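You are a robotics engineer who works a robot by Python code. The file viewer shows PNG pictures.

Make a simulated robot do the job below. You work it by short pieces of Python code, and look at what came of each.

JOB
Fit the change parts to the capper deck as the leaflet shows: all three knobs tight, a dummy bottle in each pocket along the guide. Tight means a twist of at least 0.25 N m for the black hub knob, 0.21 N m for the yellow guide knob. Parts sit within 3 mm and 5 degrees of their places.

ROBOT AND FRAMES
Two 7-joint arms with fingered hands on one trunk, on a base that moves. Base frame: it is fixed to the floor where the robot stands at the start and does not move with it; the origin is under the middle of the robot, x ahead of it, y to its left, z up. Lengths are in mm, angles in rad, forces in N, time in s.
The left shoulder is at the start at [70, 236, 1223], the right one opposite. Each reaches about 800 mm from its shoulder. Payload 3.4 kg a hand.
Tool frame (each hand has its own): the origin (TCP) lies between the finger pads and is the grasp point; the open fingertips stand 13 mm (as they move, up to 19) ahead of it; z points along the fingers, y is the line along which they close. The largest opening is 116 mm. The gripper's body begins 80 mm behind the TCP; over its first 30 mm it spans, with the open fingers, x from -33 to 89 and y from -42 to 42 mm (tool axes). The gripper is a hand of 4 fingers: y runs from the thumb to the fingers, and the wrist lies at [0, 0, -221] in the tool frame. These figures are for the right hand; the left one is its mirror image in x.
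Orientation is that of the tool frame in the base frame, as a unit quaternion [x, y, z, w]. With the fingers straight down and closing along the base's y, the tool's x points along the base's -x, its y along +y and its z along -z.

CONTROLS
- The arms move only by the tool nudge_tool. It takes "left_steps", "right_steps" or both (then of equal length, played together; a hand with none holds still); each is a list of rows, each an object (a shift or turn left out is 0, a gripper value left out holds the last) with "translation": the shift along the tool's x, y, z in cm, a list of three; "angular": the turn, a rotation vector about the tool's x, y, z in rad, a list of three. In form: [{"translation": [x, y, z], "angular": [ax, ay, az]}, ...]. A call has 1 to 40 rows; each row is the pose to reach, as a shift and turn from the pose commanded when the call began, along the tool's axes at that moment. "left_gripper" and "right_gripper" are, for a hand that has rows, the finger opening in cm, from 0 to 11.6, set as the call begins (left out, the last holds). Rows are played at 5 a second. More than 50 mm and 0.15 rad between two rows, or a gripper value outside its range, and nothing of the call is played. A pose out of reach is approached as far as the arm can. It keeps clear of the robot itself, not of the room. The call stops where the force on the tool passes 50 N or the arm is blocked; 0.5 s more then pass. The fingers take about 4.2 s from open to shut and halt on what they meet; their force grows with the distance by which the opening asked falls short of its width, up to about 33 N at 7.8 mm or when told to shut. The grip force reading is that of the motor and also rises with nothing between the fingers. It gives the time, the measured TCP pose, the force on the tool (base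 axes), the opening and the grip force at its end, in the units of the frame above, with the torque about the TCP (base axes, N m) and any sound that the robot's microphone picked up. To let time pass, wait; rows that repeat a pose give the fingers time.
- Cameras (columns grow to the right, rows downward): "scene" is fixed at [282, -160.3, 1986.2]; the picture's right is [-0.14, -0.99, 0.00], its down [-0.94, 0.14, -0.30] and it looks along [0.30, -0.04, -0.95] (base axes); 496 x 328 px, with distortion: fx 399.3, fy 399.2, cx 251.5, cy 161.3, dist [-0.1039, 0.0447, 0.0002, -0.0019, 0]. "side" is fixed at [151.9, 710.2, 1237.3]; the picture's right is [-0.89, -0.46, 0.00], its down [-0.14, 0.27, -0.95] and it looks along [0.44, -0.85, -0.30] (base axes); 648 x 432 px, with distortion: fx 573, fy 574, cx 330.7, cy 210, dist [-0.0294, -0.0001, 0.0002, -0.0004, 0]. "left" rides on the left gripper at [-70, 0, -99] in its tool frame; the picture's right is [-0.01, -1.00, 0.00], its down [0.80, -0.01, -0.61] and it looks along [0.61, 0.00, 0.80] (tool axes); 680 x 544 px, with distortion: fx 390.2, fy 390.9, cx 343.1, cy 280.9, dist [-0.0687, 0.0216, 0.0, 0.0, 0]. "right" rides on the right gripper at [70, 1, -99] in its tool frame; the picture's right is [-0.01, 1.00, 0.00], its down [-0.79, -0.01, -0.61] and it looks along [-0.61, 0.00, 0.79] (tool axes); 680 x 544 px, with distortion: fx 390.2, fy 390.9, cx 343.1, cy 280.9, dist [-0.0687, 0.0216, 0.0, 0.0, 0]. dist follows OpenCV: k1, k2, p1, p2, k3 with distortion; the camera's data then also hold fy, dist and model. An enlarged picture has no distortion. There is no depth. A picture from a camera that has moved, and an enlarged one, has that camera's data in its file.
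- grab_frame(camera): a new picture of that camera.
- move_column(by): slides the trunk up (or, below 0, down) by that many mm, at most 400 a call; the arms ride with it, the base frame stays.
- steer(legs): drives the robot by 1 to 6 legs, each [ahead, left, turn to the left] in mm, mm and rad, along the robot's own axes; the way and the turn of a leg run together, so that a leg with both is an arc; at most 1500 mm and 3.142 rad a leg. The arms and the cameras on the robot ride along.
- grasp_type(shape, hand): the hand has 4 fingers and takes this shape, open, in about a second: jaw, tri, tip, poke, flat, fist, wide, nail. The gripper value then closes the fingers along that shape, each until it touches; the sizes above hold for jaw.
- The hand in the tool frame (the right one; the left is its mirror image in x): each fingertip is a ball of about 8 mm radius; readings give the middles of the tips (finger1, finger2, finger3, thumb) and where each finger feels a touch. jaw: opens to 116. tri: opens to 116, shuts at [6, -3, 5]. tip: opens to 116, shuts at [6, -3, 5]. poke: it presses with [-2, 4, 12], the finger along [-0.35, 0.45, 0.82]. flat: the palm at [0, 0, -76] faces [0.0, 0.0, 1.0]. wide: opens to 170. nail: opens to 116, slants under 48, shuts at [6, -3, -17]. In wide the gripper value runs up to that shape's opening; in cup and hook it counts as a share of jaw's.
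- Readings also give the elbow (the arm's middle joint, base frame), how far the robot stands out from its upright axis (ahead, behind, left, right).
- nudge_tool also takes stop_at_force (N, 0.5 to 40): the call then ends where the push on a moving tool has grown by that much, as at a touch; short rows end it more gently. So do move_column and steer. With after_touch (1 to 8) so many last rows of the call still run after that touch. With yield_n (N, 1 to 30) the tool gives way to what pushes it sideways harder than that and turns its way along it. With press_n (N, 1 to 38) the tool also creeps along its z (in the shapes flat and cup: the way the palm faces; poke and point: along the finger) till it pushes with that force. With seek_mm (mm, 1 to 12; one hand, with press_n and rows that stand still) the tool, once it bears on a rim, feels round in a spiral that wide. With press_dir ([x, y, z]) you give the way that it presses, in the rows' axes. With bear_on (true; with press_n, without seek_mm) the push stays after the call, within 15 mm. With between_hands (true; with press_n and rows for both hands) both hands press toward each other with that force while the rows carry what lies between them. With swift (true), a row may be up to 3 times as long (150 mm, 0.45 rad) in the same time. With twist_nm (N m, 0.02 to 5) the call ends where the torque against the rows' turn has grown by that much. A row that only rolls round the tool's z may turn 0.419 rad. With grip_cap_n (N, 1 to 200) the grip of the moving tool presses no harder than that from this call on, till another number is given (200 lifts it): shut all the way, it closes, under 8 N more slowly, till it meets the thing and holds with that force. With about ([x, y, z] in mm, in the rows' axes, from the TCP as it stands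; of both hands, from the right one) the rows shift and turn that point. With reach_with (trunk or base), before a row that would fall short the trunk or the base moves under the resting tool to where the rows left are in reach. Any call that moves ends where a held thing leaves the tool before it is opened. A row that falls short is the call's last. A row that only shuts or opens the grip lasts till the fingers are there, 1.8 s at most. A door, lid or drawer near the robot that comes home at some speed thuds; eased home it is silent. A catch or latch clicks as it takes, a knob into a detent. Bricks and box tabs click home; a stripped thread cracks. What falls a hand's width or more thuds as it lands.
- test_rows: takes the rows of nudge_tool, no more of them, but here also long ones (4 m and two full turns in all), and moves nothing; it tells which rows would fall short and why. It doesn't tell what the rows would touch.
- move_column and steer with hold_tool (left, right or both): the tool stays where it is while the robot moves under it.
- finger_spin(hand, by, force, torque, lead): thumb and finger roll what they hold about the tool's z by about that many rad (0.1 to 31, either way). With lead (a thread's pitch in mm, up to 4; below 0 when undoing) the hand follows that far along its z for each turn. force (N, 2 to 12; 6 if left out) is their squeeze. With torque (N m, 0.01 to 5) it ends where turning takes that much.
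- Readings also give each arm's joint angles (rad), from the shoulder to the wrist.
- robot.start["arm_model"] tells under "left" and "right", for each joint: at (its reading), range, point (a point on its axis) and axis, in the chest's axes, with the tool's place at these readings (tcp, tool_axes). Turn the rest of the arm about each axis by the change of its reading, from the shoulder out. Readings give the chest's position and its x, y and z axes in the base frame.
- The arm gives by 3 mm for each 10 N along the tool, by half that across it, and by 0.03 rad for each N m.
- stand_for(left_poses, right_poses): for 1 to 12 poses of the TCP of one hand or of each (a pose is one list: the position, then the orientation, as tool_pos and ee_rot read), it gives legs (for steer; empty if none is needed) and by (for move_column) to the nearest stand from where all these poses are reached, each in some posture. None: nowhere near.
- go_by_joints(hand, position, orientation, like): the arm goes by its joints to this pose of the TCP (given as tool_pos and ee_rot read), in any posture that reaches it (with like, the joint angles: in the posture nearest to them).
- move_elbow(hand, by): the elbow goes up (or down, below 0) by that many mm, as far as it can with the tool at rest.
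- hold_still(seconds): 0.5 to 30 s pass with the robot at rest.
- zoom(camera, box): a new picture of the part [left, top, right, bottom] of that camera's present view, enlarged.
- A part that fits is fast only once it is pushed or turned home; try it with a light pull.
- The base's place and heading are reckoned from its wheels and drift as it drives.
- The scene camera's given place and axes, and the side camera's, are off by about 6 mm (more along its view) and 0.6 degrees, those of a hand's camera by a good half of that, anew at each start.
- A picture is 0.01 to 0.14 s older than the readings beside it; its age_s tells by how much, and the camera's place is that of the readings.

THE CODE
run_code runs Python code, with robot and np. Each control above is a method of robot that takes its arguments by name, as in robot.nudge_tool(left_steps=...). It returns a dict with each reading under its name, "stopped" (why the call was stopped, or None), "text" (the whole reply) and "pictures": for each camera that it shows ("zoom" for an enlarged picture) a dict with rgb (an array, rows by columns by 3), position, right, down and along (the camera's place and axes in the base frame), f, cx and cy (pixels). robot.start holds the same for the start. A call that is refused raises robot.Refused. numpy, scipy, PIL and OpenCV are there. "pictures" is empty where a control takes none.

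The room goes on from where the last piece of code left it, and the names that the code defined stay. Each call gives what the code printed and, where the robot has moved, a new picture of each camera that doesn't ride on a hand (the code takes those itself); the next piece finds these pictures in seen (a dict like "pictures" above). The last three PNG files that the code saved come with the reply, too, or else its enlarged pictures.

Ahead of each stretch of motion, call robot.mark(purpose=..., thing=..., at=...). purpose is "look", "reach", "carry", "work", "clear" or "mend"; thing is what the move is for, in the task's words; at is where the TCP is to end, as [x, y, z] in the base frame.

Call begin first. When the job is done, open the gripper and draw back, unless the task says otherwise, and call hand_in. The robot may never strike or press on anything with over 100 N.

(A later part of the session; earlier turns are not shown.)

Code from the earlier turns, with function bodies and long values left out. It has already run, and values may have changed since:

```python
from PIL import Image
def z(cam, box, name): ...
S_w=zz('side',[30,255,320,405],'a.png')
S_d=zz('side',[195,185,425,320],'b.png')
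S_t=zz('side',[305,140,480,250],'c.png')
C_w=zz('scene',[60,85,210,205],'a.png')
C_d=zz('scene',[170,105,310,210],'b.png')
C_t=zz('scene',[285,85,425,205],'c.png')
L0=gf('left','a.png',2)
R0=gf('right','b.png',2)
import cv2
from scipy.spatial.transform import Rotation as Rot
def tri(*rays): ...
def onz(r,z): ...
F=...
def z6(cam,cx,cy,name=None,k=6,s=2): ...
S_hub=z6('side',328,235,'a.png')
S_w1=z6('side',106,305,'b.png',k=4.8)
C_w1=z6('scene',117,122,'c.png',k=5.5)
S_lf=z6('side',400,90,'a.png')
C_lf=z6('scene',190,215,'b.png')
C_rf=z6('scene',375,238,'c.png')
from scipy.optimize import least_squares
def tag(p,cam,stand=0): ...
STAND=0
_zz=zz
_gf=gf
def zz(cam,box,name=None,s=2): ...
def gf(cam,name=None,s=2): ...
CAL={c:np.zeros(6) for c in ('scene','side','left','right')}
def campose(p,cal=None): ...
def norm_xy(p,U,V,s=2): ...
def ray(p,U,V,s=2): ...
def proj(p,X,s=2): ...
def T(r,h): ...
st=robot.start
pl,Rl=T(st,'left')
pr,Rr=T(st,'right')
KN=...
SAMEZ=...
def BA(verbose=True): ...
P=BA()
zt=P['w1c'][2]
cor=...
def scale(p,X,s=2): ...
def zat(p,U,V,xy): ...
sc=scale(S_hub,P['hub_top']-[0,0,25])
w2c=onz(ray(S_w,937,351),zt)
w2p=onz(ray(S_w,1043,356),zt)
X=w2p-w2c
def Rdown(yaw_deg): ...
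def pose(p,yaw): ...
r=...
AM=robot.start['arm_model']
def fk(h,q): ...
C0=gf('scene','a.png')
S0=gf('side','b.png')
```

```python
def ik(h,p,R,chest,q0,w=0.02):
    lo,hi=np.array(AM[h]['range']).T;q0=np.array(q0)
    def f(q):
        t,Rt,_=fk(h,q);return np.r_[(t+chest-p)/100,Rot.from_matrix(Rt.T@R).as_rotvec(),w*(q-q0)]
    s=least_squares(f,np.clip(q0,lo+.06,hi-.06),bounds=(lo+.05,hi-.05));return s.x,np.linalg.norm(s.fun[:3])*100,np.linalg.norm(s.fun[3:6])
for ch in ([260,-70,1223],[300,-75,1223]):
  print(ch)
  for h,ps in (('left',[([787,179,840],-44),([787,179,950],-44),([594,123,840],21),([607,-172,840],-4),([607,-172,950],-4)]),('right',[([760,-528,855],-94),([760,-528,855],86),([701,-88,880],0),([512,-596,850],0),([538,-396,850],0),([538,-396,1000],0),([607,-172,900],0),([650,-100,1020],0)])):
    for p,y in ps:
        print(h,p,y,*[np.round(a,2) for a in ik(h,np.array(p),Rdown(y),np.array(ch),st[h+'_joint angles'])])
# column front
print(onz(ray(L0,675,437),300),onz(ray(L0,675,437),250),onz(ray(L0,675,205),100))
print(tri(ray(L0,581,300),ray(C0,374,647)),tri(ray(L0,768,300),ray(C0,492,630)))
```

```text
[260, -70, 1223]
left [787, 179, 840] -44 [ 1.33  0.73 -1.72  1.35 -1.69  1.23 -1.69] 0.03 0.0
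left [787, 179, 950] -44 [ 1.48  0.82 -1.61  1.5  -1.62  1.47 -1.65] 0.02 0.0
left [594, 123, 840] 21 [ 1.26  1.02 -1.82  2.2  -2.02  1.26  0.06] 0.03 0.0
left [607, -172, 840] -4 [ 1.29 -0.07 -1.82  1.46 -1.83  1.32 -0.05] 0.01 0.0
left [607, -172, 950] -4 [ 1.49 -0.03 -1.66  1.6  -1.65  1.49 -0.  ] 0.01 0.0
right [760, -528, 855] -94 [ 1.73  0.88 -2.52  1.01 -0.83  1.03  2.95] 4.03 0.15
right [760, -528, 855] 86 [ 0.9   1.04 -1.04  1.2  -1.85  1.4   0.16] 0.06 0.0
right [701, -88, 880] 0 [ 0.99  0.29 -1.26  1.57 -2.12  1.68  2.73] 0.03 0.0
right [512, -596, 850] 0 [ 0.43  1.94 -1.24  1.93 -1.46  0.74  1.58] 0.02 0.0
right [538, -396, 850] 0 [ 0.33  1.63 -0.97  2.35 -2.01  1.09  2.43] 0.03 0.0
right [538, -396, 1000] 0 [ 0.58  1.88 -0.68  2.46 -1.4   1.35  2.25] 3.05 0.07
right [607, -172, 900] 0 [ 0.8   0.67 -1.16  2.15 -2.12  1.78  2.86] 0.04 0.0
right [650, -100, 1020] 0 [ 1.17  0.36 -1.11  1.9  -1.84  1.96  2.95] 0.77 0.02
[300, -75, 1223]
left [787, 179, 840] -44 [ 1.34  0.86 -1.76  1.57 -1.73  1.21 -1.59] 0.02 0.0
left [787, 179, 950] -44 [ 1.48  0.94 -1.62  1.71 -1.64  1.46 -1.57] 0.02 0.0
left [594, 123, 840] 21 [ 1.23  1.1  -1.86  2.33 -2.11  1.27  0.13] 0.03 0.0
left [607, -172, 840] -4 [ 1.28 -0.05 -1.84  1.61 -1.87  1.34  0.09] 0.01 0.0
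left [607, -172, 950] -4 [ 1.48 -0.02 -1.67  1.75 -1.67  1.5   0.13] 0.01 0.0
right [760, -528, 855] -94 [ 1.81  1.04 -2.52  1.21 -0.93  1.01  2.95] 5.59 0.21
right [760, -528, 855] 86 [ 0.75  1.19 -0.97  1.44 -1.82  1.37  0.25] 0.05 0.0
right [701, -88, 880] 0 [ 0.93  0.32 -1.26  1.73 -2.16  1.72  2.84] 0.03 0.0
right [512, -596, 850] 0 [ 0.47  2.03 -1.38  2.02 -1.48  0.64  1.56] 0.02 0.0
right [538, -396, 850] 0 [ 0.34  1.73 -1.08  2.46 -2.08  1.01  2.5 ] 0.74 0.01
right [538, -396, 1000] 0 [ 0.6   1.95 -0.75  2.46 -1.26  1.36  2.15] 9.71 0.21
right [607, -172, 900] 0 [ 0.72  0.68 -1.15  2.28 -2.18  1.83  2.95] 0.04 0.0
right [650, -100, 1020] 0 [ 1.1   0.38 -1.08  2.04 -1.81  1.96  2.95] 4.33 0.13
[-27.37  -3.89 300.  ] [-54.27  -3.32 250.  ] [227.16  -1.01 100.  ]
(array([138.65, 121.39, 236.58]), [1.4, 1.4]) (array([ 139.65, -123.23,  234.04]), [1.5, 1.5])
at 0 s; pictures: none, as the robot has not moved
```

```python
from scipy.ndimage import map_coordinates, gaussian_filter
BASEP={'scene':C0,'side':S0}
def zat3(cam,X,name=None,k=6,base=None):
    b=base or BASEP.get(cam) or gf(cam)
    u,v=proj(b,X,1)[0];return z6(cam,u,v,name,k)
def edges(p,pts,nrm,win=4,sig=0.7):
    # pts,nrm 3D; returns edge pixel positions (s=1) and strength
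    im=gaussian_filter(p['rgb'].astype(float),(sig,sig,0))
    a=proj(p,pts,1);t3=np.cross(nrm,[0,0,1.]) if nrm.shape[1]==3 else None
    t=proj(p,pts+0.1*t3,1)-a;t/=np.linalg.norm(t,axis=1)[:,None];n=np.c_[-t[:,1],t[:,0]]
    s=np.arange(-win,win+.01,0.25)
    xy=a[:,None,:]+s[None,:,None]*n[:,None,:]
    v=np.stack([map_coordinates(im[...,c],[xy[...,1],xy[...,0]],order=3,mode='nearest') for c in range(3)],-1)
    g=np.linalg.norm(np.gradient(v,axis=1),axis=2)*4
    i=g.argmax(1);st_=g.max(1)
    H,W=im.shape[:2]
    ok=(i>0)&(i<len(s)-1)&(a[:,0]>3)&(a[:,0]<W-4)&(a[:,1]>3)&(a[:,1]<H-4)
    return a+s[i][:,None]*n,n,st_*ok
def fitcirc(p,X,r,wins=(7,3,2),arc=None,fixr=False,thr=3):
    X=np.array(X,float).copy()
    th=np.linspace(0,2*np.pi,90,endpoint=False) if arc is None else np.radians(np.concatenate([np.arange(a,b,3.) for a,b in arc]))
    N=np.c_[np.cos(th),np.sin(th),0*th]
    for w in wins:
        e,n,s=edges(p,X+r*N,N,w);ok=s>thr
        def f(x): return (((proj(p,np.r_[x[:2],X[2]]+(r if fixr else x[2])*N,1)-e)*n).sum(1))[ok]
        so=least_squares(f,np.r_[X[:2],r],loss='cauchy',f_scale=0.4);X[:2]=so.x[:2];r=r if fixr else so.x[2]
    return X,r,float(np.median(np.abs(so.fun))),float(np.mean(np.abs(so.fun)<0.6)*ok.mean())
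def circ(X,r,n=60):
    th=np.linspace(0,2*np.pi,n,endpoint=False);return np.array(X)+r*np.c_[np.cos(th),np.sin(th),0*th]
def draw(p,ptsl,name=None,s=2,col=(0,255,0)):
    im=cv2.resize(p['rgb'],None,fx=s,fy=s,interpolation=cv2.INTER_CUBIC)
    for pts in ptsl:
        for u,v in proj(p,pts,s):
            if abs(u)<1e4 and abs(v)<1e4: cv2.circle(im,(int(round(u*16)),int(round(v*16))),16,col,-1,cv2.LINE_AA,4)
    if name: Image.fromarray(im).save(name)
    return im
def crop(im,uv,h=110):
    im=np.pad(im,((h,h),(h,h),(0,0)));u,v=int(uv[0])+h,int(uv[1])+h;return im[v-h:v+h,u-h:u+h]
def sheet(ims,name,nc=6):
    while len(ims)%nc: ims=ims+[ims[0]*0]
    Image.fromarray(np.vstack([np.hstack(ims[i:i+nc]) for i in range(0,len(ims),nc)])).save(name)
P['w2c']=w2c;P['w2p']=w2p
RAD=dict(hub_top=4.1,pin_top=2.7,studL=3.2,studR=3.2,w1c=10.5,w1p=4.8,w2c=10.5,w2p=4.8,spacer=20,y1=16,y2=16,blk=25,sl1=5.6,sl2=5.6,b1=11.5,b2=11.5,b3=11.5,gL=5.5,gR=5.5,deckFL=4,deckFR=4,deckNR=4,trayNL=4,trayNR=4)
Z0={}
for cam,nm in(('scene','a.png'),('side','b.png')):
    ims=[]
    for k,r in RAD.items():
        p=zat3(cam,P[k]);Z0[cam,k]=p
        X,rr,e,fr=fitcirc(p,P[k],r,wins=(3,2,1.5));print(cam,k,(X-P[k])[:2],round(rr,2),round(e,2),round(fr,2))
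        ims.append(crop(draw(p,[circ(X,rr,16)]),proj(p,X)[0]))
        p['fit']=(X,rr,e,fr)
    sheet(ims,nm)
```

```text
scene hub_top [ 0.29 -0.06] 3.89 0.02 1.0
scene pin_top [-0.32 -0.22] 2.8 0.0 1.0
scene studL [0.4  0.42] 2.89 0.12 0.82
scene studR [ 0.99 -0.14] 3.27 0.25 0.74
scene w1c [0.06 0.19] 10.45 0.01 1.0
scene w1p [0.4  0.24] 4.53 0.01 1.0
scene w2c [-0.04  0.24] 10.58 0.02 0.39
scene w2p [ 0.46 -1.22] 5.14 0.29 0.36
scene spacer [-0.5  -0.34] 19.99 0.01 1.0
scene y1 [-0.67 -0.2 ] 15.99 0.01 1.0
scene y2 [-0.32 -0.14] 15.96 0.01 0.99
scene blk [-0.6  -0.03] 24.84 0.02 0.9
scene sl1 [-0.54  0.28] 5.69 0.22 0.97
scene sl2 [-0.39  0.04] 5.6 0.22 1.0
scene b1 [-0.31 -0.16] 11.48 0.32 0.53
scene b2 [-0.64 -0.17] 11.73 0.03 0.71
scene b3 [-0.46 -0.12] 11.7 0.01 0.81
scene gL [-0.86  0.11] 5.57 0.01 1.0
scene gR [-0.76  0.18] 5.61 0.02 1.0
scene deckFL [ 0.55 -0.03] 3.77 0.19 0.82
scene deckFR [ 0.48 -0.36] 3.74 0.23 0.82
scene deckNR [-0.94 -0.09] 3.73 0.23 0.84
scene trayNL [-0.78 -0.5 ] 3.61 0.03 1.0
scene trayNR [-0.46  0.01] 3.63 0.07 1.0
side hub_top [ 0.67 -0.1 ] 3.99 0.03 0.96
side pin_top [-0.15 -0.02] 2.79 0.02 0.98
side studL [-0.73  1.73] 3.72 0.34 0.61
side studR [-1.08  1.47] 3.61 0.23 0.51
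side w1c [-0.13  0.05] 10.45 0.19 0.99
side w1p [-0.12 -0.05] 4.59 0.21 1.0
side w2c [-0.26  0.1 ] 10.49 0.01 1.0
side w2p [-0.13  0.31] 4.62 0.02 1.0
side spacer [-0.02 -0.67] 19.93 0.01 1.0
side y1 [-0.67  1.13] 15.92 0.01 1.0
side y2 [-0.33  1.15] 15.94 0.03 0.88
side blk [-0.02  0.21] 24.84 0.01 0.97
side sl1 [-0.57  1.19] 5.18 0.22 0.94
side sl2 [0.39 0.01] 5.8 0.16 0.7
side b1 [-0.12 -1.84] 10.78 0.01 0.98
side b2 [ 0.71 -2.11] 10.81 0.01 0.96
side b3 [0.15 0.06] 13.1 0.23 0.61
side gL [-0.82  1.03] 5.58 0.02 1.0
side gR [-0.37  0.67] 5.51 0.01 1.0
side deckFL [-0.36  0.57] 3.8 0.24 0.71
side deckFR [ 0.93 -0.73] 4.7 0.34 0.44
side deckNR [-0.32 -0.7 ] 3.98 0.31 0.42
side trayNL [-1.06  1.52] 3.54 0.26 0.73
side trayNR [-0.33  1.31] 3.49 0.21 0.98
at 0 s; pictures: a.png, b.png
```

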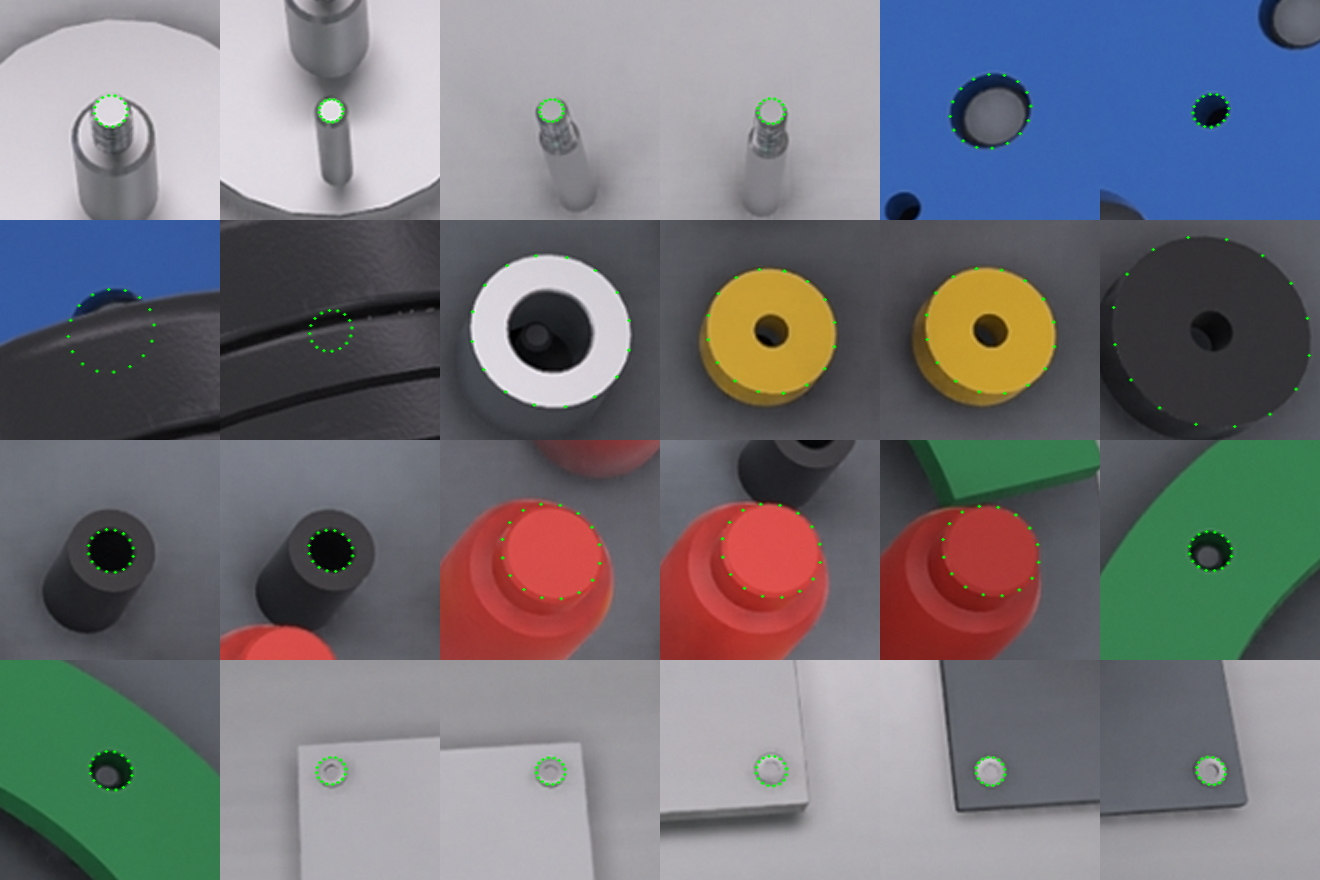

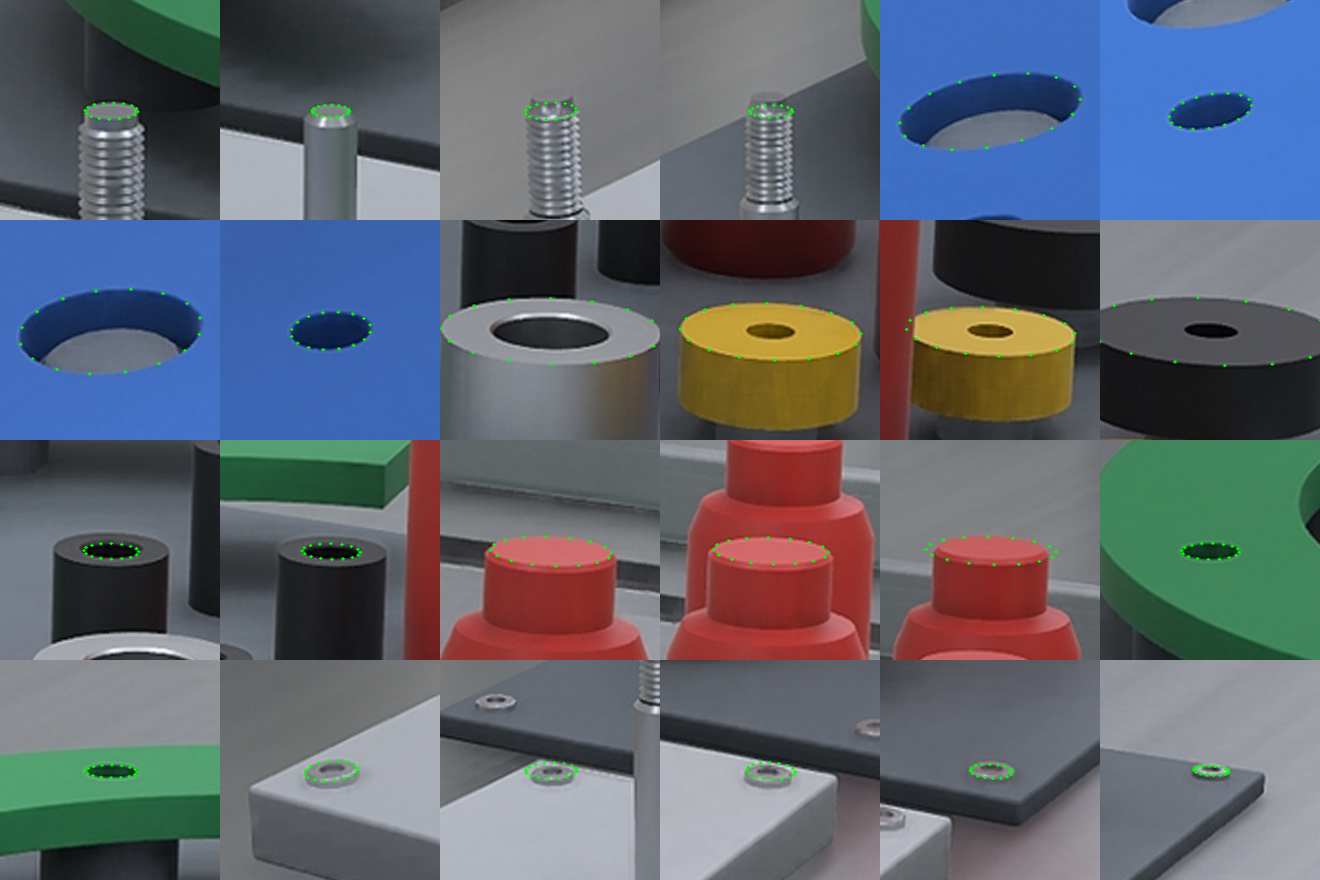

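```python
def ob(p,X,sg=0.15): 
    u,v=proj(p,X)[0];return (p,u,v,sg)
for k in ('studL','studR'):
    p=Z0['side',k];X,rr,e,fr=fitcirc(p,P[k]+[0,0,1.7],3.1,wins=(1.5,1.5));print(k,X,rr,e,fr);p['fit']=(X,rr,e,fr)
p=Z0['side','b3'];p['fit']=fitcirc(p,P['b3']+[0.5,-2,0],10.8,wins=(1.5,1.5));print(p['fit'])
for k in RAD:
    if k in('w2c','w2p'): continue
    sg=0.12 if k in('hub_top','pin_top','w1c','w1p','spacer','y1','y2','blk','gL','gR') else 0.3
    F[k]=[ob(Z0[c,k],Z0[c,k]['fit'][0],sg) for c in('side','scene')]
for k in ('spacer','y1','y2','blk','gL','gR','sl1','sl2','trayNL','trayNR'):
    p=zat3('right',P[k],base=R0);X,rr,e,fr=fitcirc(p,P[k],RAD[k],wins=(6,3,2));print(k,X-P[k],rr,e,fr)
    if fr>0.7: F[k].append(ob(p,X,0.2))
P.update(BA())
CAL0={k:v.copy() for k,v in CAL.items()};P0={k:v.copy() for k,v in P.items()}
robot.mark(purpose='reach',thing='star wheel',at=[660,-85,1149])
r=robot.steer(legs=[[250,-70,0]]);print(r['text']);last=r
```

```text
studL [701.67 -87.97 894.35] 2.9940560192657895 0.1134016811342203 0.5333333333333333
studR [ 689.09 -269.93  894.21] 2.9032581051457296 0.12094389412129361 0.8777777777777778
(array([ 610.9 , -600.2 ,  930.54]), np.float64(10.738088085105877), 0.03697359610552024, 0.9555555555555555)
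spacer [1.64 0.8  0.  ] 19.988972118644938 0.012126529604353963 1.0
y1 [1.   0.79 0.  ] 15.97522415583813 0.015671855702122393 1.0
y2 [0.85 0.53 0.  ] 15.975712598311853 0.023929455757331575 1.0
blk [0.81 0.35 0.  ] 24.895297639609296 0.24468016500567738 0.9666666666666667
gL [0.89 0.45 0.  ] 5.594139566999273 0.009965454043635974 1.0
gR [0.57 0.3  0.  ] 5.605164288736916 0.026184218174945647 1.0
sl1 [0.75 0.82 0.  ] 5.493439835824665 0.006222118438590039 1.0
sl2 [0.94 0.39 0.  ] 5.491194513953832 0.01522225972150405 0.9555555555555556
trayNL [0.68 0.71 0.  ] 3.665168604651698 0.2525094643625774 0.7777777777777777
trayNR [0.27 0.53 0.  ] 3.7269593559072036 0.24868713975672707 0.8777777777777778
scene [-0.57  8.41 12.74] [-0.84  0.15 -0.22]
side [0.26 0.2  5.59] [-0.29  0.34  0.04]
left [-0.  0. -0.] [-0. -0.  0.]
right [-3.12 -1.58 -4.14] [ 0.03  0.07 -0.16]
hub_top [ 606.84 -172.15  916.12] [0.1, 0.1]
pin_top [ 573.15 -169.75  903.64] [0.0, 0.0]
studL [700.89 -87.86 894.31] [0.1, 0.1]
studR [ 688.12 -269.24  894.29] [0.1, 0.1]
deckFL [767.95 -32.99 835.52] [0.3, 0.2]
deckFR [ 746.26 -332.88  835.6 ] [0.0, 0.0]
deckNR [ 490.24 -314.31  835.66] [0.2, 0.1]
w1c [787.09 179.11 856.68] [0.1, 0.1]
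w1p [762.96 202.68 856.73] [0.1, 0.1]
ltrayFR [833.59  44.95 828.14] [0.4, 0.1]
spacer [ 595.45 -405.91  856.94] [0.0, 0.0, 0.1]
y1 [ 537.32 -396.43  847.85] [0.0, 0.0, 0.0]
y2 [ 503.52 -524.05  847.8 ] [0.1, 0.1, 0.1]
blk [ 511.03 -596.58  854.75] [0.1, 0.1, 0.1]
sl1 [ 623.63 -459.35  860.44] [0.1, 0.2, 0.1]
sl2 [ 627.74 -540.97  860.51] [0.3, 0.1, 0.1]
b1 [ 517.5  -453.23  930.72] [0.4, 0.4]
b2 [ 576.86 -500.19  930.71] [0.1, 0.1]
b3 [ 608.99 -597.54  930.72] [0.1, 0.1]
gL [ 730.94 -434.29  856.76] [0.0, 0.0, 0.1]
gR [ 717.81 -615.84  856.81] [0.0, 0.0, 0.1]
trayNL [ 487.35 -362.08  828.05] [0.1, 0.1, 0.0]
trayNR [ 466.47 -652.24  828.07] [0.1, 0.1, 0.0]
[[-0.56  0.24]
 [ 0.48  0.22]
 [ 0.91 -0.05]
 [ 0.54 -0.28]
 [ 0.69  0.66]
 [-0.35 -0.45]
 [-0.09  0.35]] 17.404869612143273
time: 2.2
left_tool_pos: [663.3, -86.0, 1150.4]
left_ee_rot: [0.003, 1.0, 0.001, 0.0]
left_ft_force: [0.1, -0.8, 0.7]
left_wrist_torque: [0.02, 0.04, 0.01]
left_opening: 115.7
left_gripper_force: 0.1
left_shape: jaw
left_fingertips: [[-19.2, 66.3, 4.9], [18.6, 66.1, 4.5], [19.0, -65.9, 6.2], [-19.9, -66.6, 4.6]]
left_joint angles: [1.791, 0.234, -1.354, 1.595, -1.344, 1.827, -0.159]
left_elbow: [587.6, 200.8, 1284.9]
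right_tool_pos: [577.4, -545.1, 1109.2]
right_ee_rot: [0.002, 1.0, 0.001, 0.0]
right_ft_force: [1.1, -0.1, -0.1]
right_wrist_torque: [0.02, 0.02, 0.01]
right_opening: 115.7
right_gripper_force: 0.1
right_shape: jaw
right_fingertips: [[19.7, 65.5, 5.2], [-18.7, 66.5, 4.8], [-19.0, -65.2, 4.5], [19.1, -65.9, 4.9]]
right_joint angles: [0.696, 2.026, -0.583, 1.993, -1.19, 1.574, 1.717]
right_elbow: [273.6, -558.2, 1318.0]
trunk travel left (down, up): [-729.0, 211.0]
robot x, y, heading: [258.4, -69.3, -0.004]
stands out: [504.0, 263.0, 333.0, 556.0]
chest position: [255.1, -73.4, 1222.0]
chest axes: [[1.0, -0.004, -0.0001], [0.004, 1.0, 0.001], [0.0001, -0.001, 1.0]]
at 2 s; pictures: scene, side, 086_zoom.png, 087_zoom.png, 088_zoom.png
```

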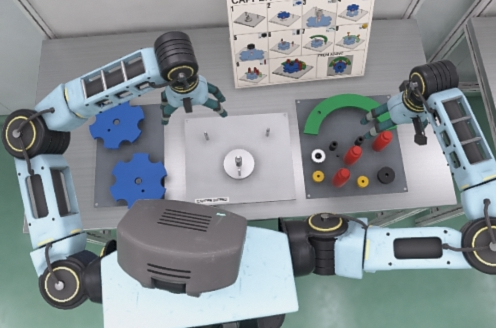

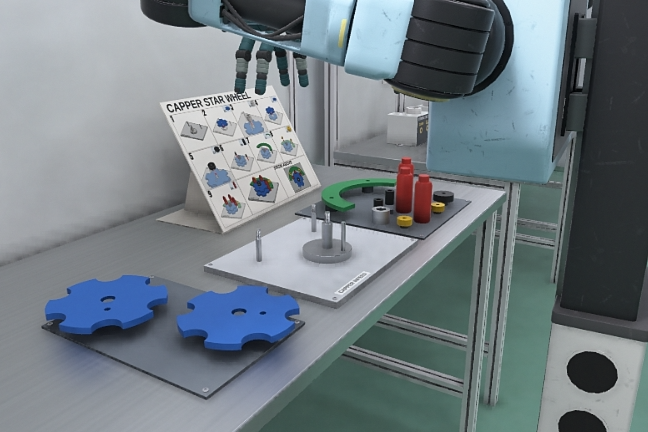

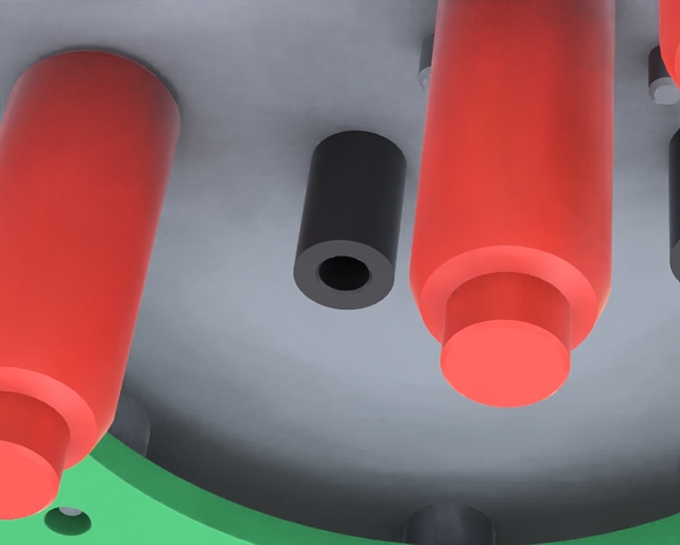

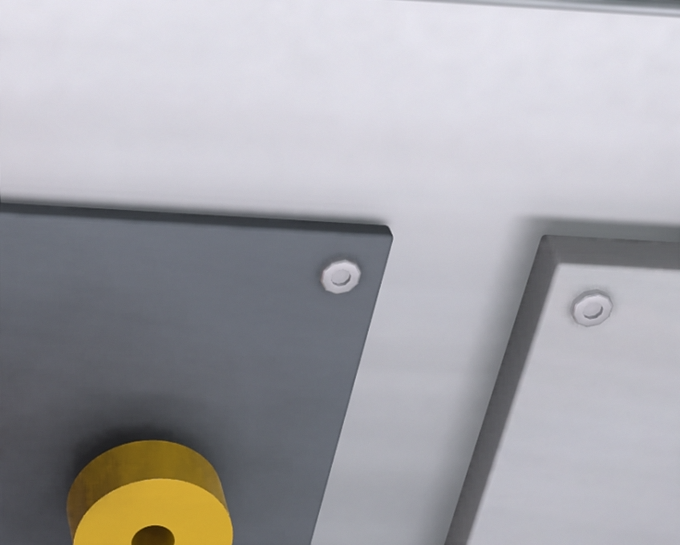

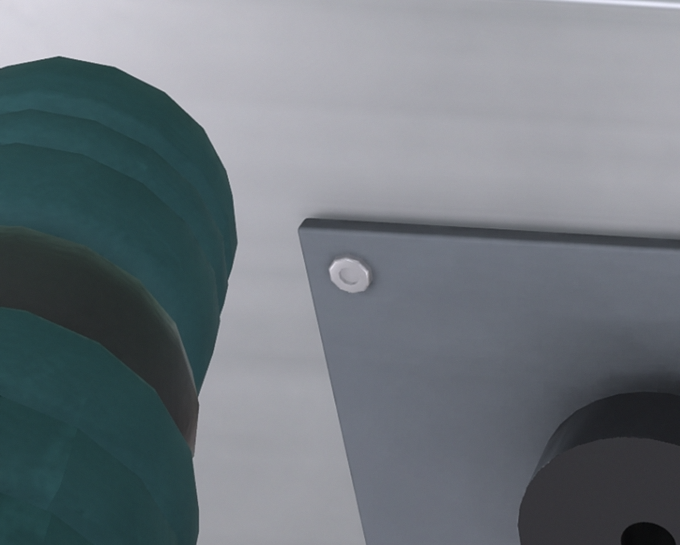

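```python
STAND=1
L1=gf('left');R1=gf('right')
draw(L1,[circ(P[k],RAD[k],12) for k in RAD],'a.png');draw(R1,[circ(P[k],RAD[k],12) for k in RAD],'b.png')
print({k:v for k,v in gf('scene').items() if k!='rgb'})
C_w2=zat3('scene',P['w2c'],'c.png',k=5)
```

```text
{'position': array([ 282. , -160.3, 1986.2]), 'right': array([-0.14, -0.99,  0.  ]), 'down': array([-0.94,  0.14, -0.3 ]), 'along': array([ 0.3 , -0.04, -0.95]), 'f': 399.3, 'cx': 251.5, 'cy': 161.3, 'fy': 399.2, 'dist': array([-0.1 ,  0.04,  0.  , -0.  ,  0.  ]), 'model': 'radial', 'age_s': 0.085, 'cam': 'scene', 'stand': 1}
at 2 s; pictures: a.png, b.png, c.png
```

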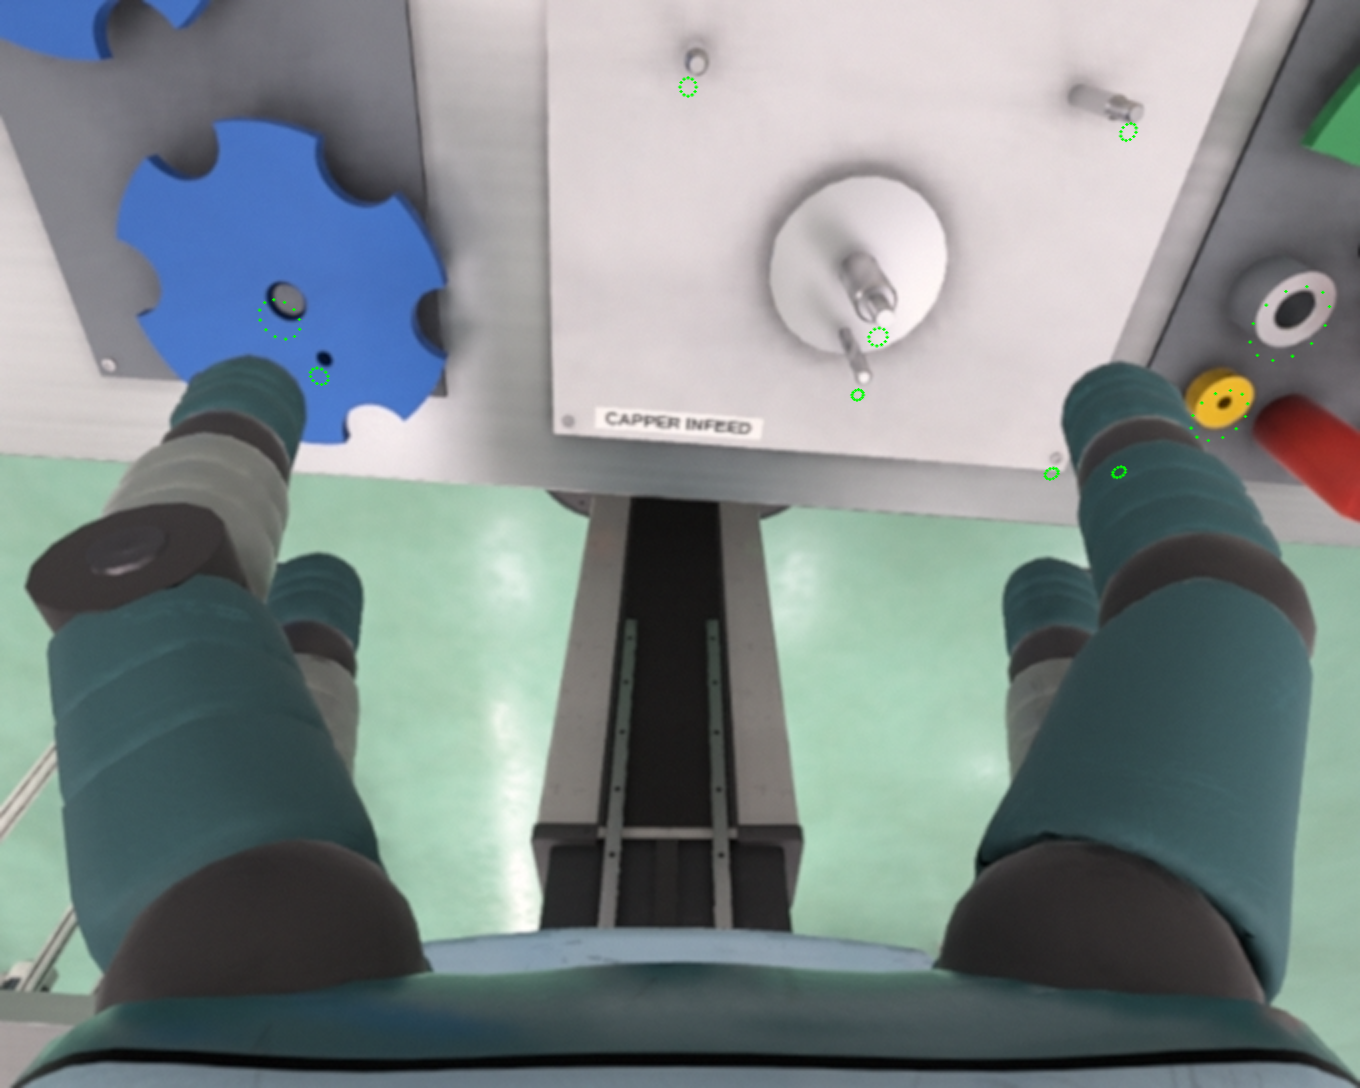

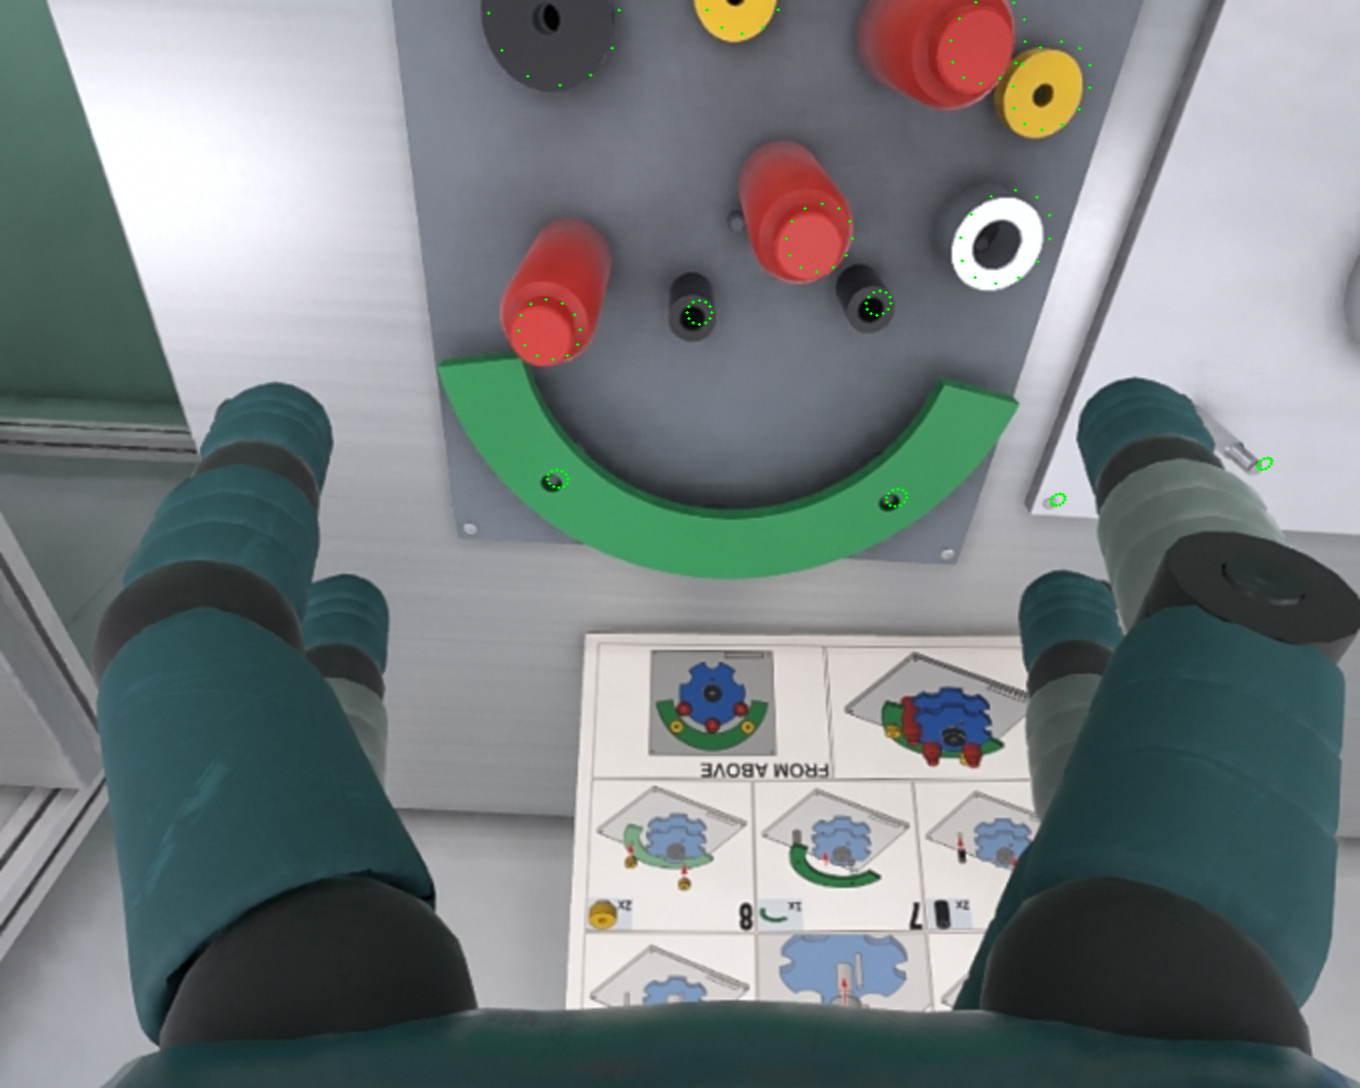

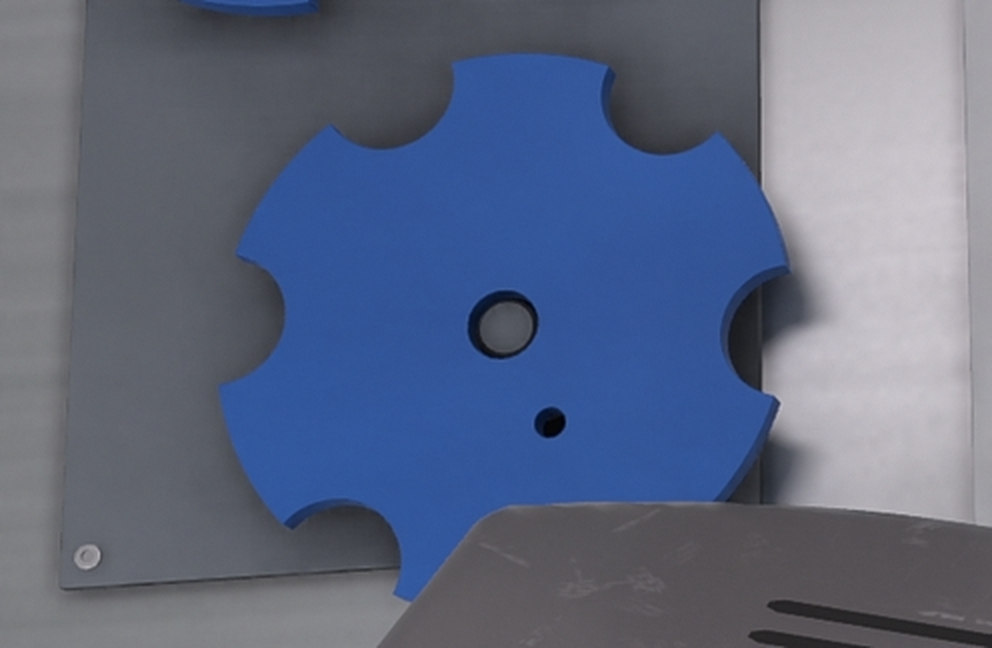

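```python
def sphere_outline(p,X,r=8,n=48):
    o,R=campose(p);d=X-o;D=np.linalg.norm(d);d/=D
    a=np.cross(d,[0,0,1.]);a/=np.linalg.norm(a);b=np.cross(d,a);th=np.linspace(0,2*np.pi,n,endpoint=False)
    rr=r*np.sqrt(1-(r/D)**2);return X-d*r*r/D+rr*(np.outer(np.cos(th),a)+np.outer(np.sin(th),b))
def addobs(cam,base,items,wins=(8,4,2),name=None,sg=0.2):
    ims=[]
    for k,uv in items.items():
        X0=P[k] if uv is None else onz(ray(base,*uv),P[k][2])
        p=zat3(cam,X0,base=base);X,rr,e,fr=fitcirc(p,X0,RAD[k],wins=wins,thr=1.5);print(cam,k,(X-P[k])[:2],round(rr,2),round(e,2),round(fr,2))
        ims.append(crop(draw(p,[circ(X,rr,16)],s=1),proj(p,X,1)[0]))
        if fr>0.7 and abs(rr-RAD[k])<0.5: F.setdefault(k,[]).append(ob(p,X,sg))
        else: print('  skipped')
    if name: sheet(ims,name)
RAD.update(hub_top=3.95,pin_top=2.8,studL=3.0,studR=3.0,w1p=4.6,w2p=4.6,b1=10.8,b2=10.8,b3=10.8,sl1=5.5,sl2=5.5,gL=5.6,gR=5.6)
for k in('w2c','w2p'):
    X,rr,e,fr=fitcirc(C_w2,P[k],RAD[k]);print(k,X,rr,e,fr);F[k]=[ob(C_w2,X,0.12)]
    p=Z0['side',k];X,rr,e,fr=fitcirc(p,X,RAD[k]);print(k,X,rr,e,fr);F[k].append(ob(p,X,0.12))
SAMEZ[-1]=['w1c','w1p','w2c','w2p']
addobs('left',L1,dict(w2c=(286,301),w2p=(324,358),studL=(697,62),studR=(1135,112),hub_top=(884,317),pin_top=(863,377),spacer=(1295,309),y1=(1224,402)),name='a.png')
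addobs('right',R1,dict(y1=(1042,94),spacer=(997,243),sl1=(871,308),sl2=(692,317),gL=(890,501),gR=(551,483),b2=(809,244),b3=(541,335)),name='b.png')
ims=[]
for h,b in(('left',L1),('right',R1)):
    t,R=T(last,h)
    for tip in ([19,66,5],[-19,66,5],[-19,-66,5],[19,-66,5]):
        X=t+R@tip;p=zat3(h,X,k=4,base=b);ims.append(cv2.resize(draw(p,[sphere_outline(p,X)],s=1),(340,272),interpolation=cv2.INTER_AREA))
sheet(ims,'c.png',4)
```

```text
w2c [593.45 123.31 856.75] 10.392062594056368 0.008612071542963572 1.0
w2c [593.23 123.33 856.75] 10.48658182117787 0.018762885447108114 1.0
w2p [561.86 111.35 856.75] 4.535819442294836 0.004304056019087491 1.0
w2p [561.72 111.12 856.75] 4.612353190601691 0.019774053444002095 1.0
left w2c [ 9.04 -6.44] 10.33 0.21 0.97
left w2p [ 9.43 -5.83] 4.55 0.02 1.0
left studL [ 7.28 -3.78] 3.0 0.06 1.0
left studR [ 6.45 -1.8 ] 2.97 0.15 0.78
left hub_top [ 8.1  -2.35] 3.93 0.24 0.97
left pin_top [ 8.44 -2.3 ] 2.77 0.0 0.98
left spacer [ 7.22 -0.4 ] 19.73 0.21 1.0
left y1 [ 7.86 -0.34] 15.8 0.02 1.0
right y1 [ 3.32 -2.37] 15.97 0.02 0.99
right spacer [ 3.43 -2.54] 19.95 0.04 1.0
right sl1 [ 3.2 -3. ] 5.7 0.37 0.6
  skipped
right sl2 [ 2.81 -3.05] 5.72 0.32 0.64
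  skipped
right gL [ 3.71 -3.03] 5.64 0.02 1.0
right gR [ 3.27 -3.43] 5.65 0.13 1.0
right b2 [ 2.72 -3.32] 11.39 0.34 0.49
  skipped
right b3 [ 2.76 -3.35] 11.74 0.16 0.89
  skipped
at 2 s; pictures: a.png, b.png, c.png
```

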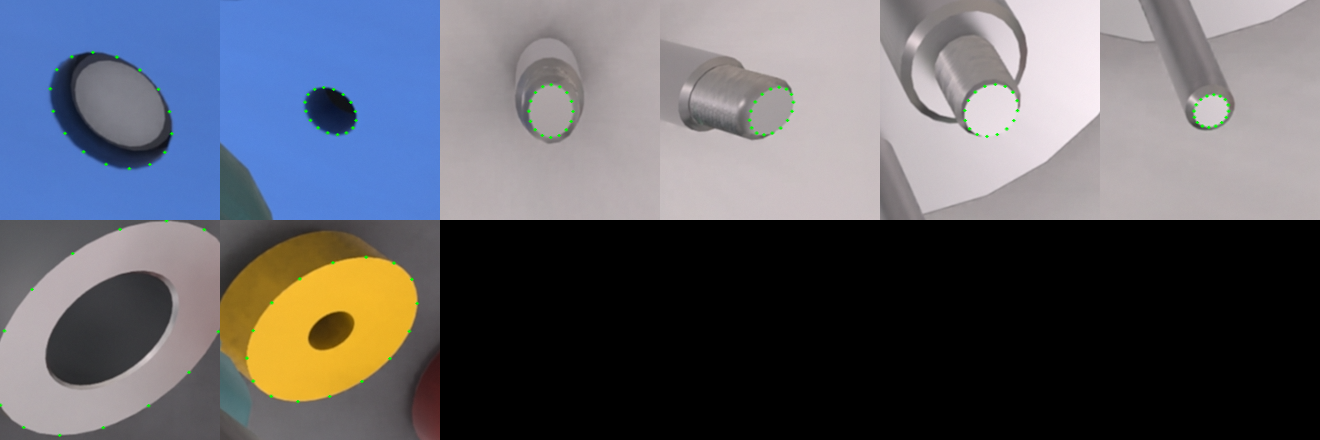

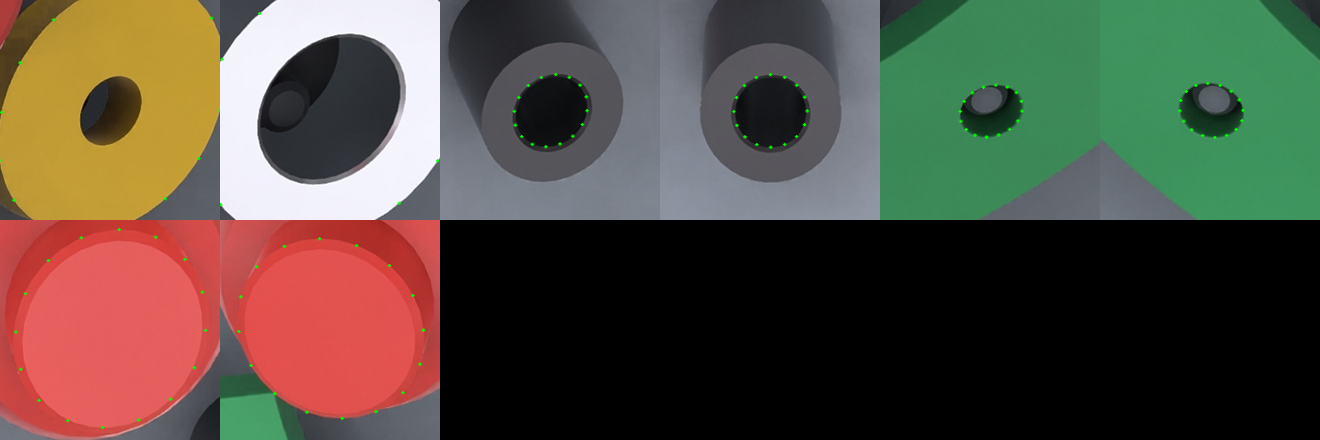

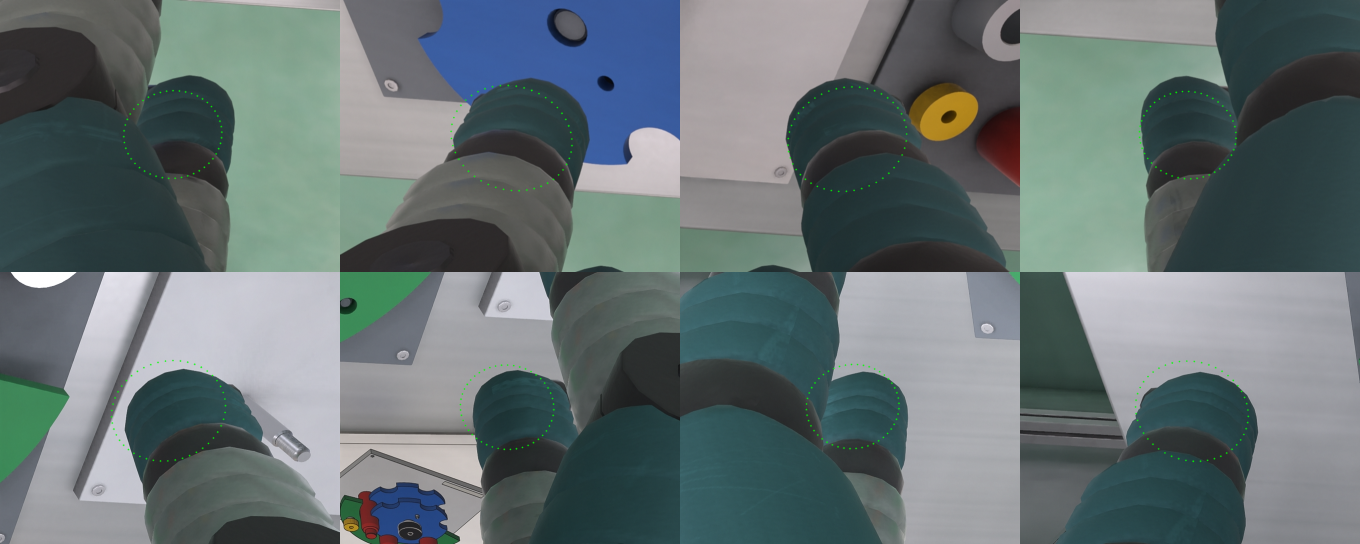

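```python
offs={'left':[(12,-15),(17,-8),(-2,-9),(-2,-15)],'right':[(14,9),(13,6),(9,7),(9,11)]}
KH=[]
for h,b in(('left',L1),('right',R1)):
    t,R=T(last,h)
    for tip,of in zip(([19,66,5],[-19,66,5],[-19,-66,5],[19,-66,5]),offs[h]):
        X=t+R@tip;p=zat3(h,X,k=4,base=b);u,v=proj(p,X)[0]+4*np.array(of);KH.append((X,p,u,v))
def pid(p): return (p['cam'],p['stand'])+tuple(np.round(p['position'],1))
PERT={}
def campose(p,cal=None,pert=None):
    c=(cal or CAL)[p['cam']]
    if 'Rn' not in p:
        R=np.array([p['right'],p['down'],p['along']],float).T
        u,_,vt=np.linalg.svd(R);p['Rn']=u@vt
    R=p['Rn'];o=np.array(p['position'],float)+R@c[:3];R=R@Rot.from_rotvec(c[3:]).as_matrix()
    if pert is not None:
        o=o+pert[:3];R=Rot.from_rotvec(pert[3:]).as_matrix()@R
    return o,R
KN1=[]
def BA(verbose=True,sp=0.5,sr=0.0015):
    names=list(F);cams=list(CAL)
    pids=sorted({pid(a[0]) for k in F for a in F[k] if a[0]['cam'] in('left','right')})
    X0=np.array([P[k] for k in names]);n0=27+6*len(pids)
    x0=np.r_[np.concatenate([CAL[c] for c in cams]),np.zeros(n0-24),X0.ravel()]
    obs=[(i,a[0],norm_xy(*a[:3]),a[3] if len(a)>3 else 0.5) for i,k in enumerate(names) for a in F[k]]
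    grp={}
    for j,o in enumerate(obs): grp.setdefault(pid(o[1]) if o[1]['cam'] in('left','right') else o[1]['cam'],[]).append(j)
    I=np.array([o[0] for o in obs]);XY=np.array([o[2] for o in obs]);SG=np.array([o[3] for o in obs])
    kn=[(X,p,norm_xy(p,u,v),0,1.0) for X,p,u,v in KN]+[(X,p,norm_xy(p,u,v),1,0.4) for X,p,u,v in KH]+[(X,p,norm_xy(p,u,v),1,0.8) for X,p,u,v in KN1]
    def res(x,parts=False):
        cal={c:x[6*i:6*i+6] for i,c in enumerate(cams)};X=x[n0:].reshape(-1,3)
        Rs=Rot.from_rotvec([0,0,x[26]]).as_matrix();ts=np.r_[x[24:26],0]
        pe=x[27:n0].reshape(-1,6);r1=np.zeros((len(obs),2));r2=[];r3=[]
        for g,js in grp.items():
            p=obs[js[0]][1]
            o,R=campose(p,cal,pe[pids.index(g)] if g in pids else None)
            if g in pids and p['stand']==0: o=Rs@o+ts;R=Rs@R
            q=(X[I[js]]-o)@R;r1[js]=(q[:,:2]-XY[js]*q[:,2:])/SG[js,None]
        for Xk,p,xy,s,sg in kn:
            if s==0: Xk=Rs@Xk+ts
            o,R=campose(p,cal);q=(Xk-o)@R;r2.append((q[:2]-xy*q[2])/sg)
        for c in cams:
            s=1 if c in('scene','side') else 0.55
            r3.append(cal[c]/(np.array([5,5,8,.008,.008,.008])*s))
        r3.append(x[24:27]/[5,5,.01]);r3.append((pe/([sp]*3+[sr]*3)).ravel())
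        for g in SAMEZ:
            zs=np.array([X[names.index(k),2] for k in g]);r3.append((zs-zs.mean())/0.1)
        if parts: return r1,r2
        return np.concatenate([r1.ravel()]+r2+r3)
    sol=least_squares(res,x0,x_scale='jac',loss='soft_l1',f_scale=2.5,max_nfev=30)
    for i,c in enumerate(cams): CAL[c]=sol.x[6*i:6*i+6]
    P.update(dict(zip(names,sol.x[n0:].reshape(-1,3))))
    for g,pe in zip(pids,sol.x[27:n0].reshape(-1,6)): PERT[g]=pe
    if verbose:
        r1,r2=res(sol.x,True)
        for c in cams: print(c,CAL[c][:3],np.degrees(CAL[c][3:]))
        print('stand',sol.x[24:26],np.degrees(sol.x[26]))
        for g in pids: print(g[0],np.array(g[2:]),PERT[g][:3],np.degrees(PERT[g][3:]))
        for i,k in enumerate(names): print(k,P[k],[round(float(np.linalg.norm(r)*o[3]),1) for r,o in zip(r1,obs) if o[0]==i])
        print(np.linalg.norm(r2,axis=1), sol.cost)
BA()
S1=gf('side');C1=gf('scene');t,R=T(last,'left');t2,R2=T(last,'right')
TIPS=np.array([[19,66,5],[-19,66,5],[-19,-66,5],[19,-66,5]])
pa=zat3('side',t);draw(pa,[sphere_outline(pa,t+R@x) for x in TIPS],'a.png')
pb=zat3('scene',t);draw(pb,[sphere_outline(pb,t+R@x) for x in TIPS],'b.png')
pc=zat3('scene',t2);_=draw(pc,[sphere_outline(pc,t2+R2@x) for x in TIPS],'c.png')
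```

```text
scene [ 0.56  5.75 11.41] [-0.77  0.2  -0.04]
side [-5.77  0.34  6.05] [-0.3   0.51  0.12]
left [-0.7   1.86 -2.82] [-0.2  -0.1  -0.05]
right [-5.1  -3.19 -3.46] [-0.06  0.1  -0.09]
stand [ 4.1  -0.37] -0.1838227083928869
left [ 734.3  -87.2 1247.8] [-0.28 -0.19  0.28] [0.01 0.03 0.01]
right [ 256.9 -470.3 1206.7] [-0.01  0.04  0.28] [-0.01 -0.    0.04]
right [ 507.6 -542.4 1209.3] [ 0.22  0.19 -0.16] [ 0.03 -0.02  0.  ]
hub_top [ 611.38 -174.82  914.47] [0.1, 0.1, 0.1]
pin_top [ 577.54 -172.29  901.96] [0.0, 0.0, 0.0]
studL [706.22 -90.5  892.61] [0.1, 0.2, 0.1]
studR [ 692.54 -272.47  892.61] [0.0, 0.2, 0.1]
deckFL [773.68 -35.66 833.63] [0.3, 0.2]
deckFR [ 750.9  -336.69  833.65] [0.0, 0.0]
deckNR [ 493.85 -317.14  833.66] [0.2, 0.1]
w1c [793.6  177.24 854.89] [0.1, 0.1]
w1p [769.46 200.98 854.91] [0.0, 0.0]
ltrayFR [839.97  42.35 826.03] [0.5, 0.2]
spacer [ 599.17 -409.47  855.03] [0.0, 0.0, 0.0, 0.0, 0.0]
y1 [ 540.84 -399.78  845.89] [0.0, 0.0, 0.0, 0.1, 0.0]
y2 [ 506.47 -527.74  845.85] [0.1, 0.1, 0.0]
blk [ 513.76 -600.58  852.8 ] [0.1, 0.1, 0.0]
sl1 [ 627.29 -463.24  858.56] [0.1, 0.2, 0.1]
sl2 [ 631.15 -545.19  858.58] [0.3, 0.1, 0.1]
b1 [ 520.68 -456.67  929.11] [0.3, 0.3]
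b2 [ 580.13 -504.04  929.1 ] [0.1, 0.1]
b3 [ 612.07 -601.9   929.1 ] [0.1, 0.1]
gL [ 735.16 -438.44  854.91] [0.0, 0.0, 0.1, 0.1]
gR [ 721.36 -620.68  854.92] [0.0, 0.0, 0.1, 0.0]
trayNL [ 490.82 -365.17  826.  ] [0.2, 0.1, 0.0]
trayNR [ 468.84 -656.21  826.01] [0.1, 0.2, 0.1]
w2c [598.88 121.8  854.88] [0.0, 0.1, 0.0]
w2p [567.09 109.84 854.93] [0.1, 0.1, 0.0]
[0.51 0.95 1.29 0.67 0.72 1.5  1.03 0.67 1.28 0.98 0.84 0.57 0.79 0.5  1.03] 25.045258603240594
at 2 s; pictures: a.png, b.png, c.png
```

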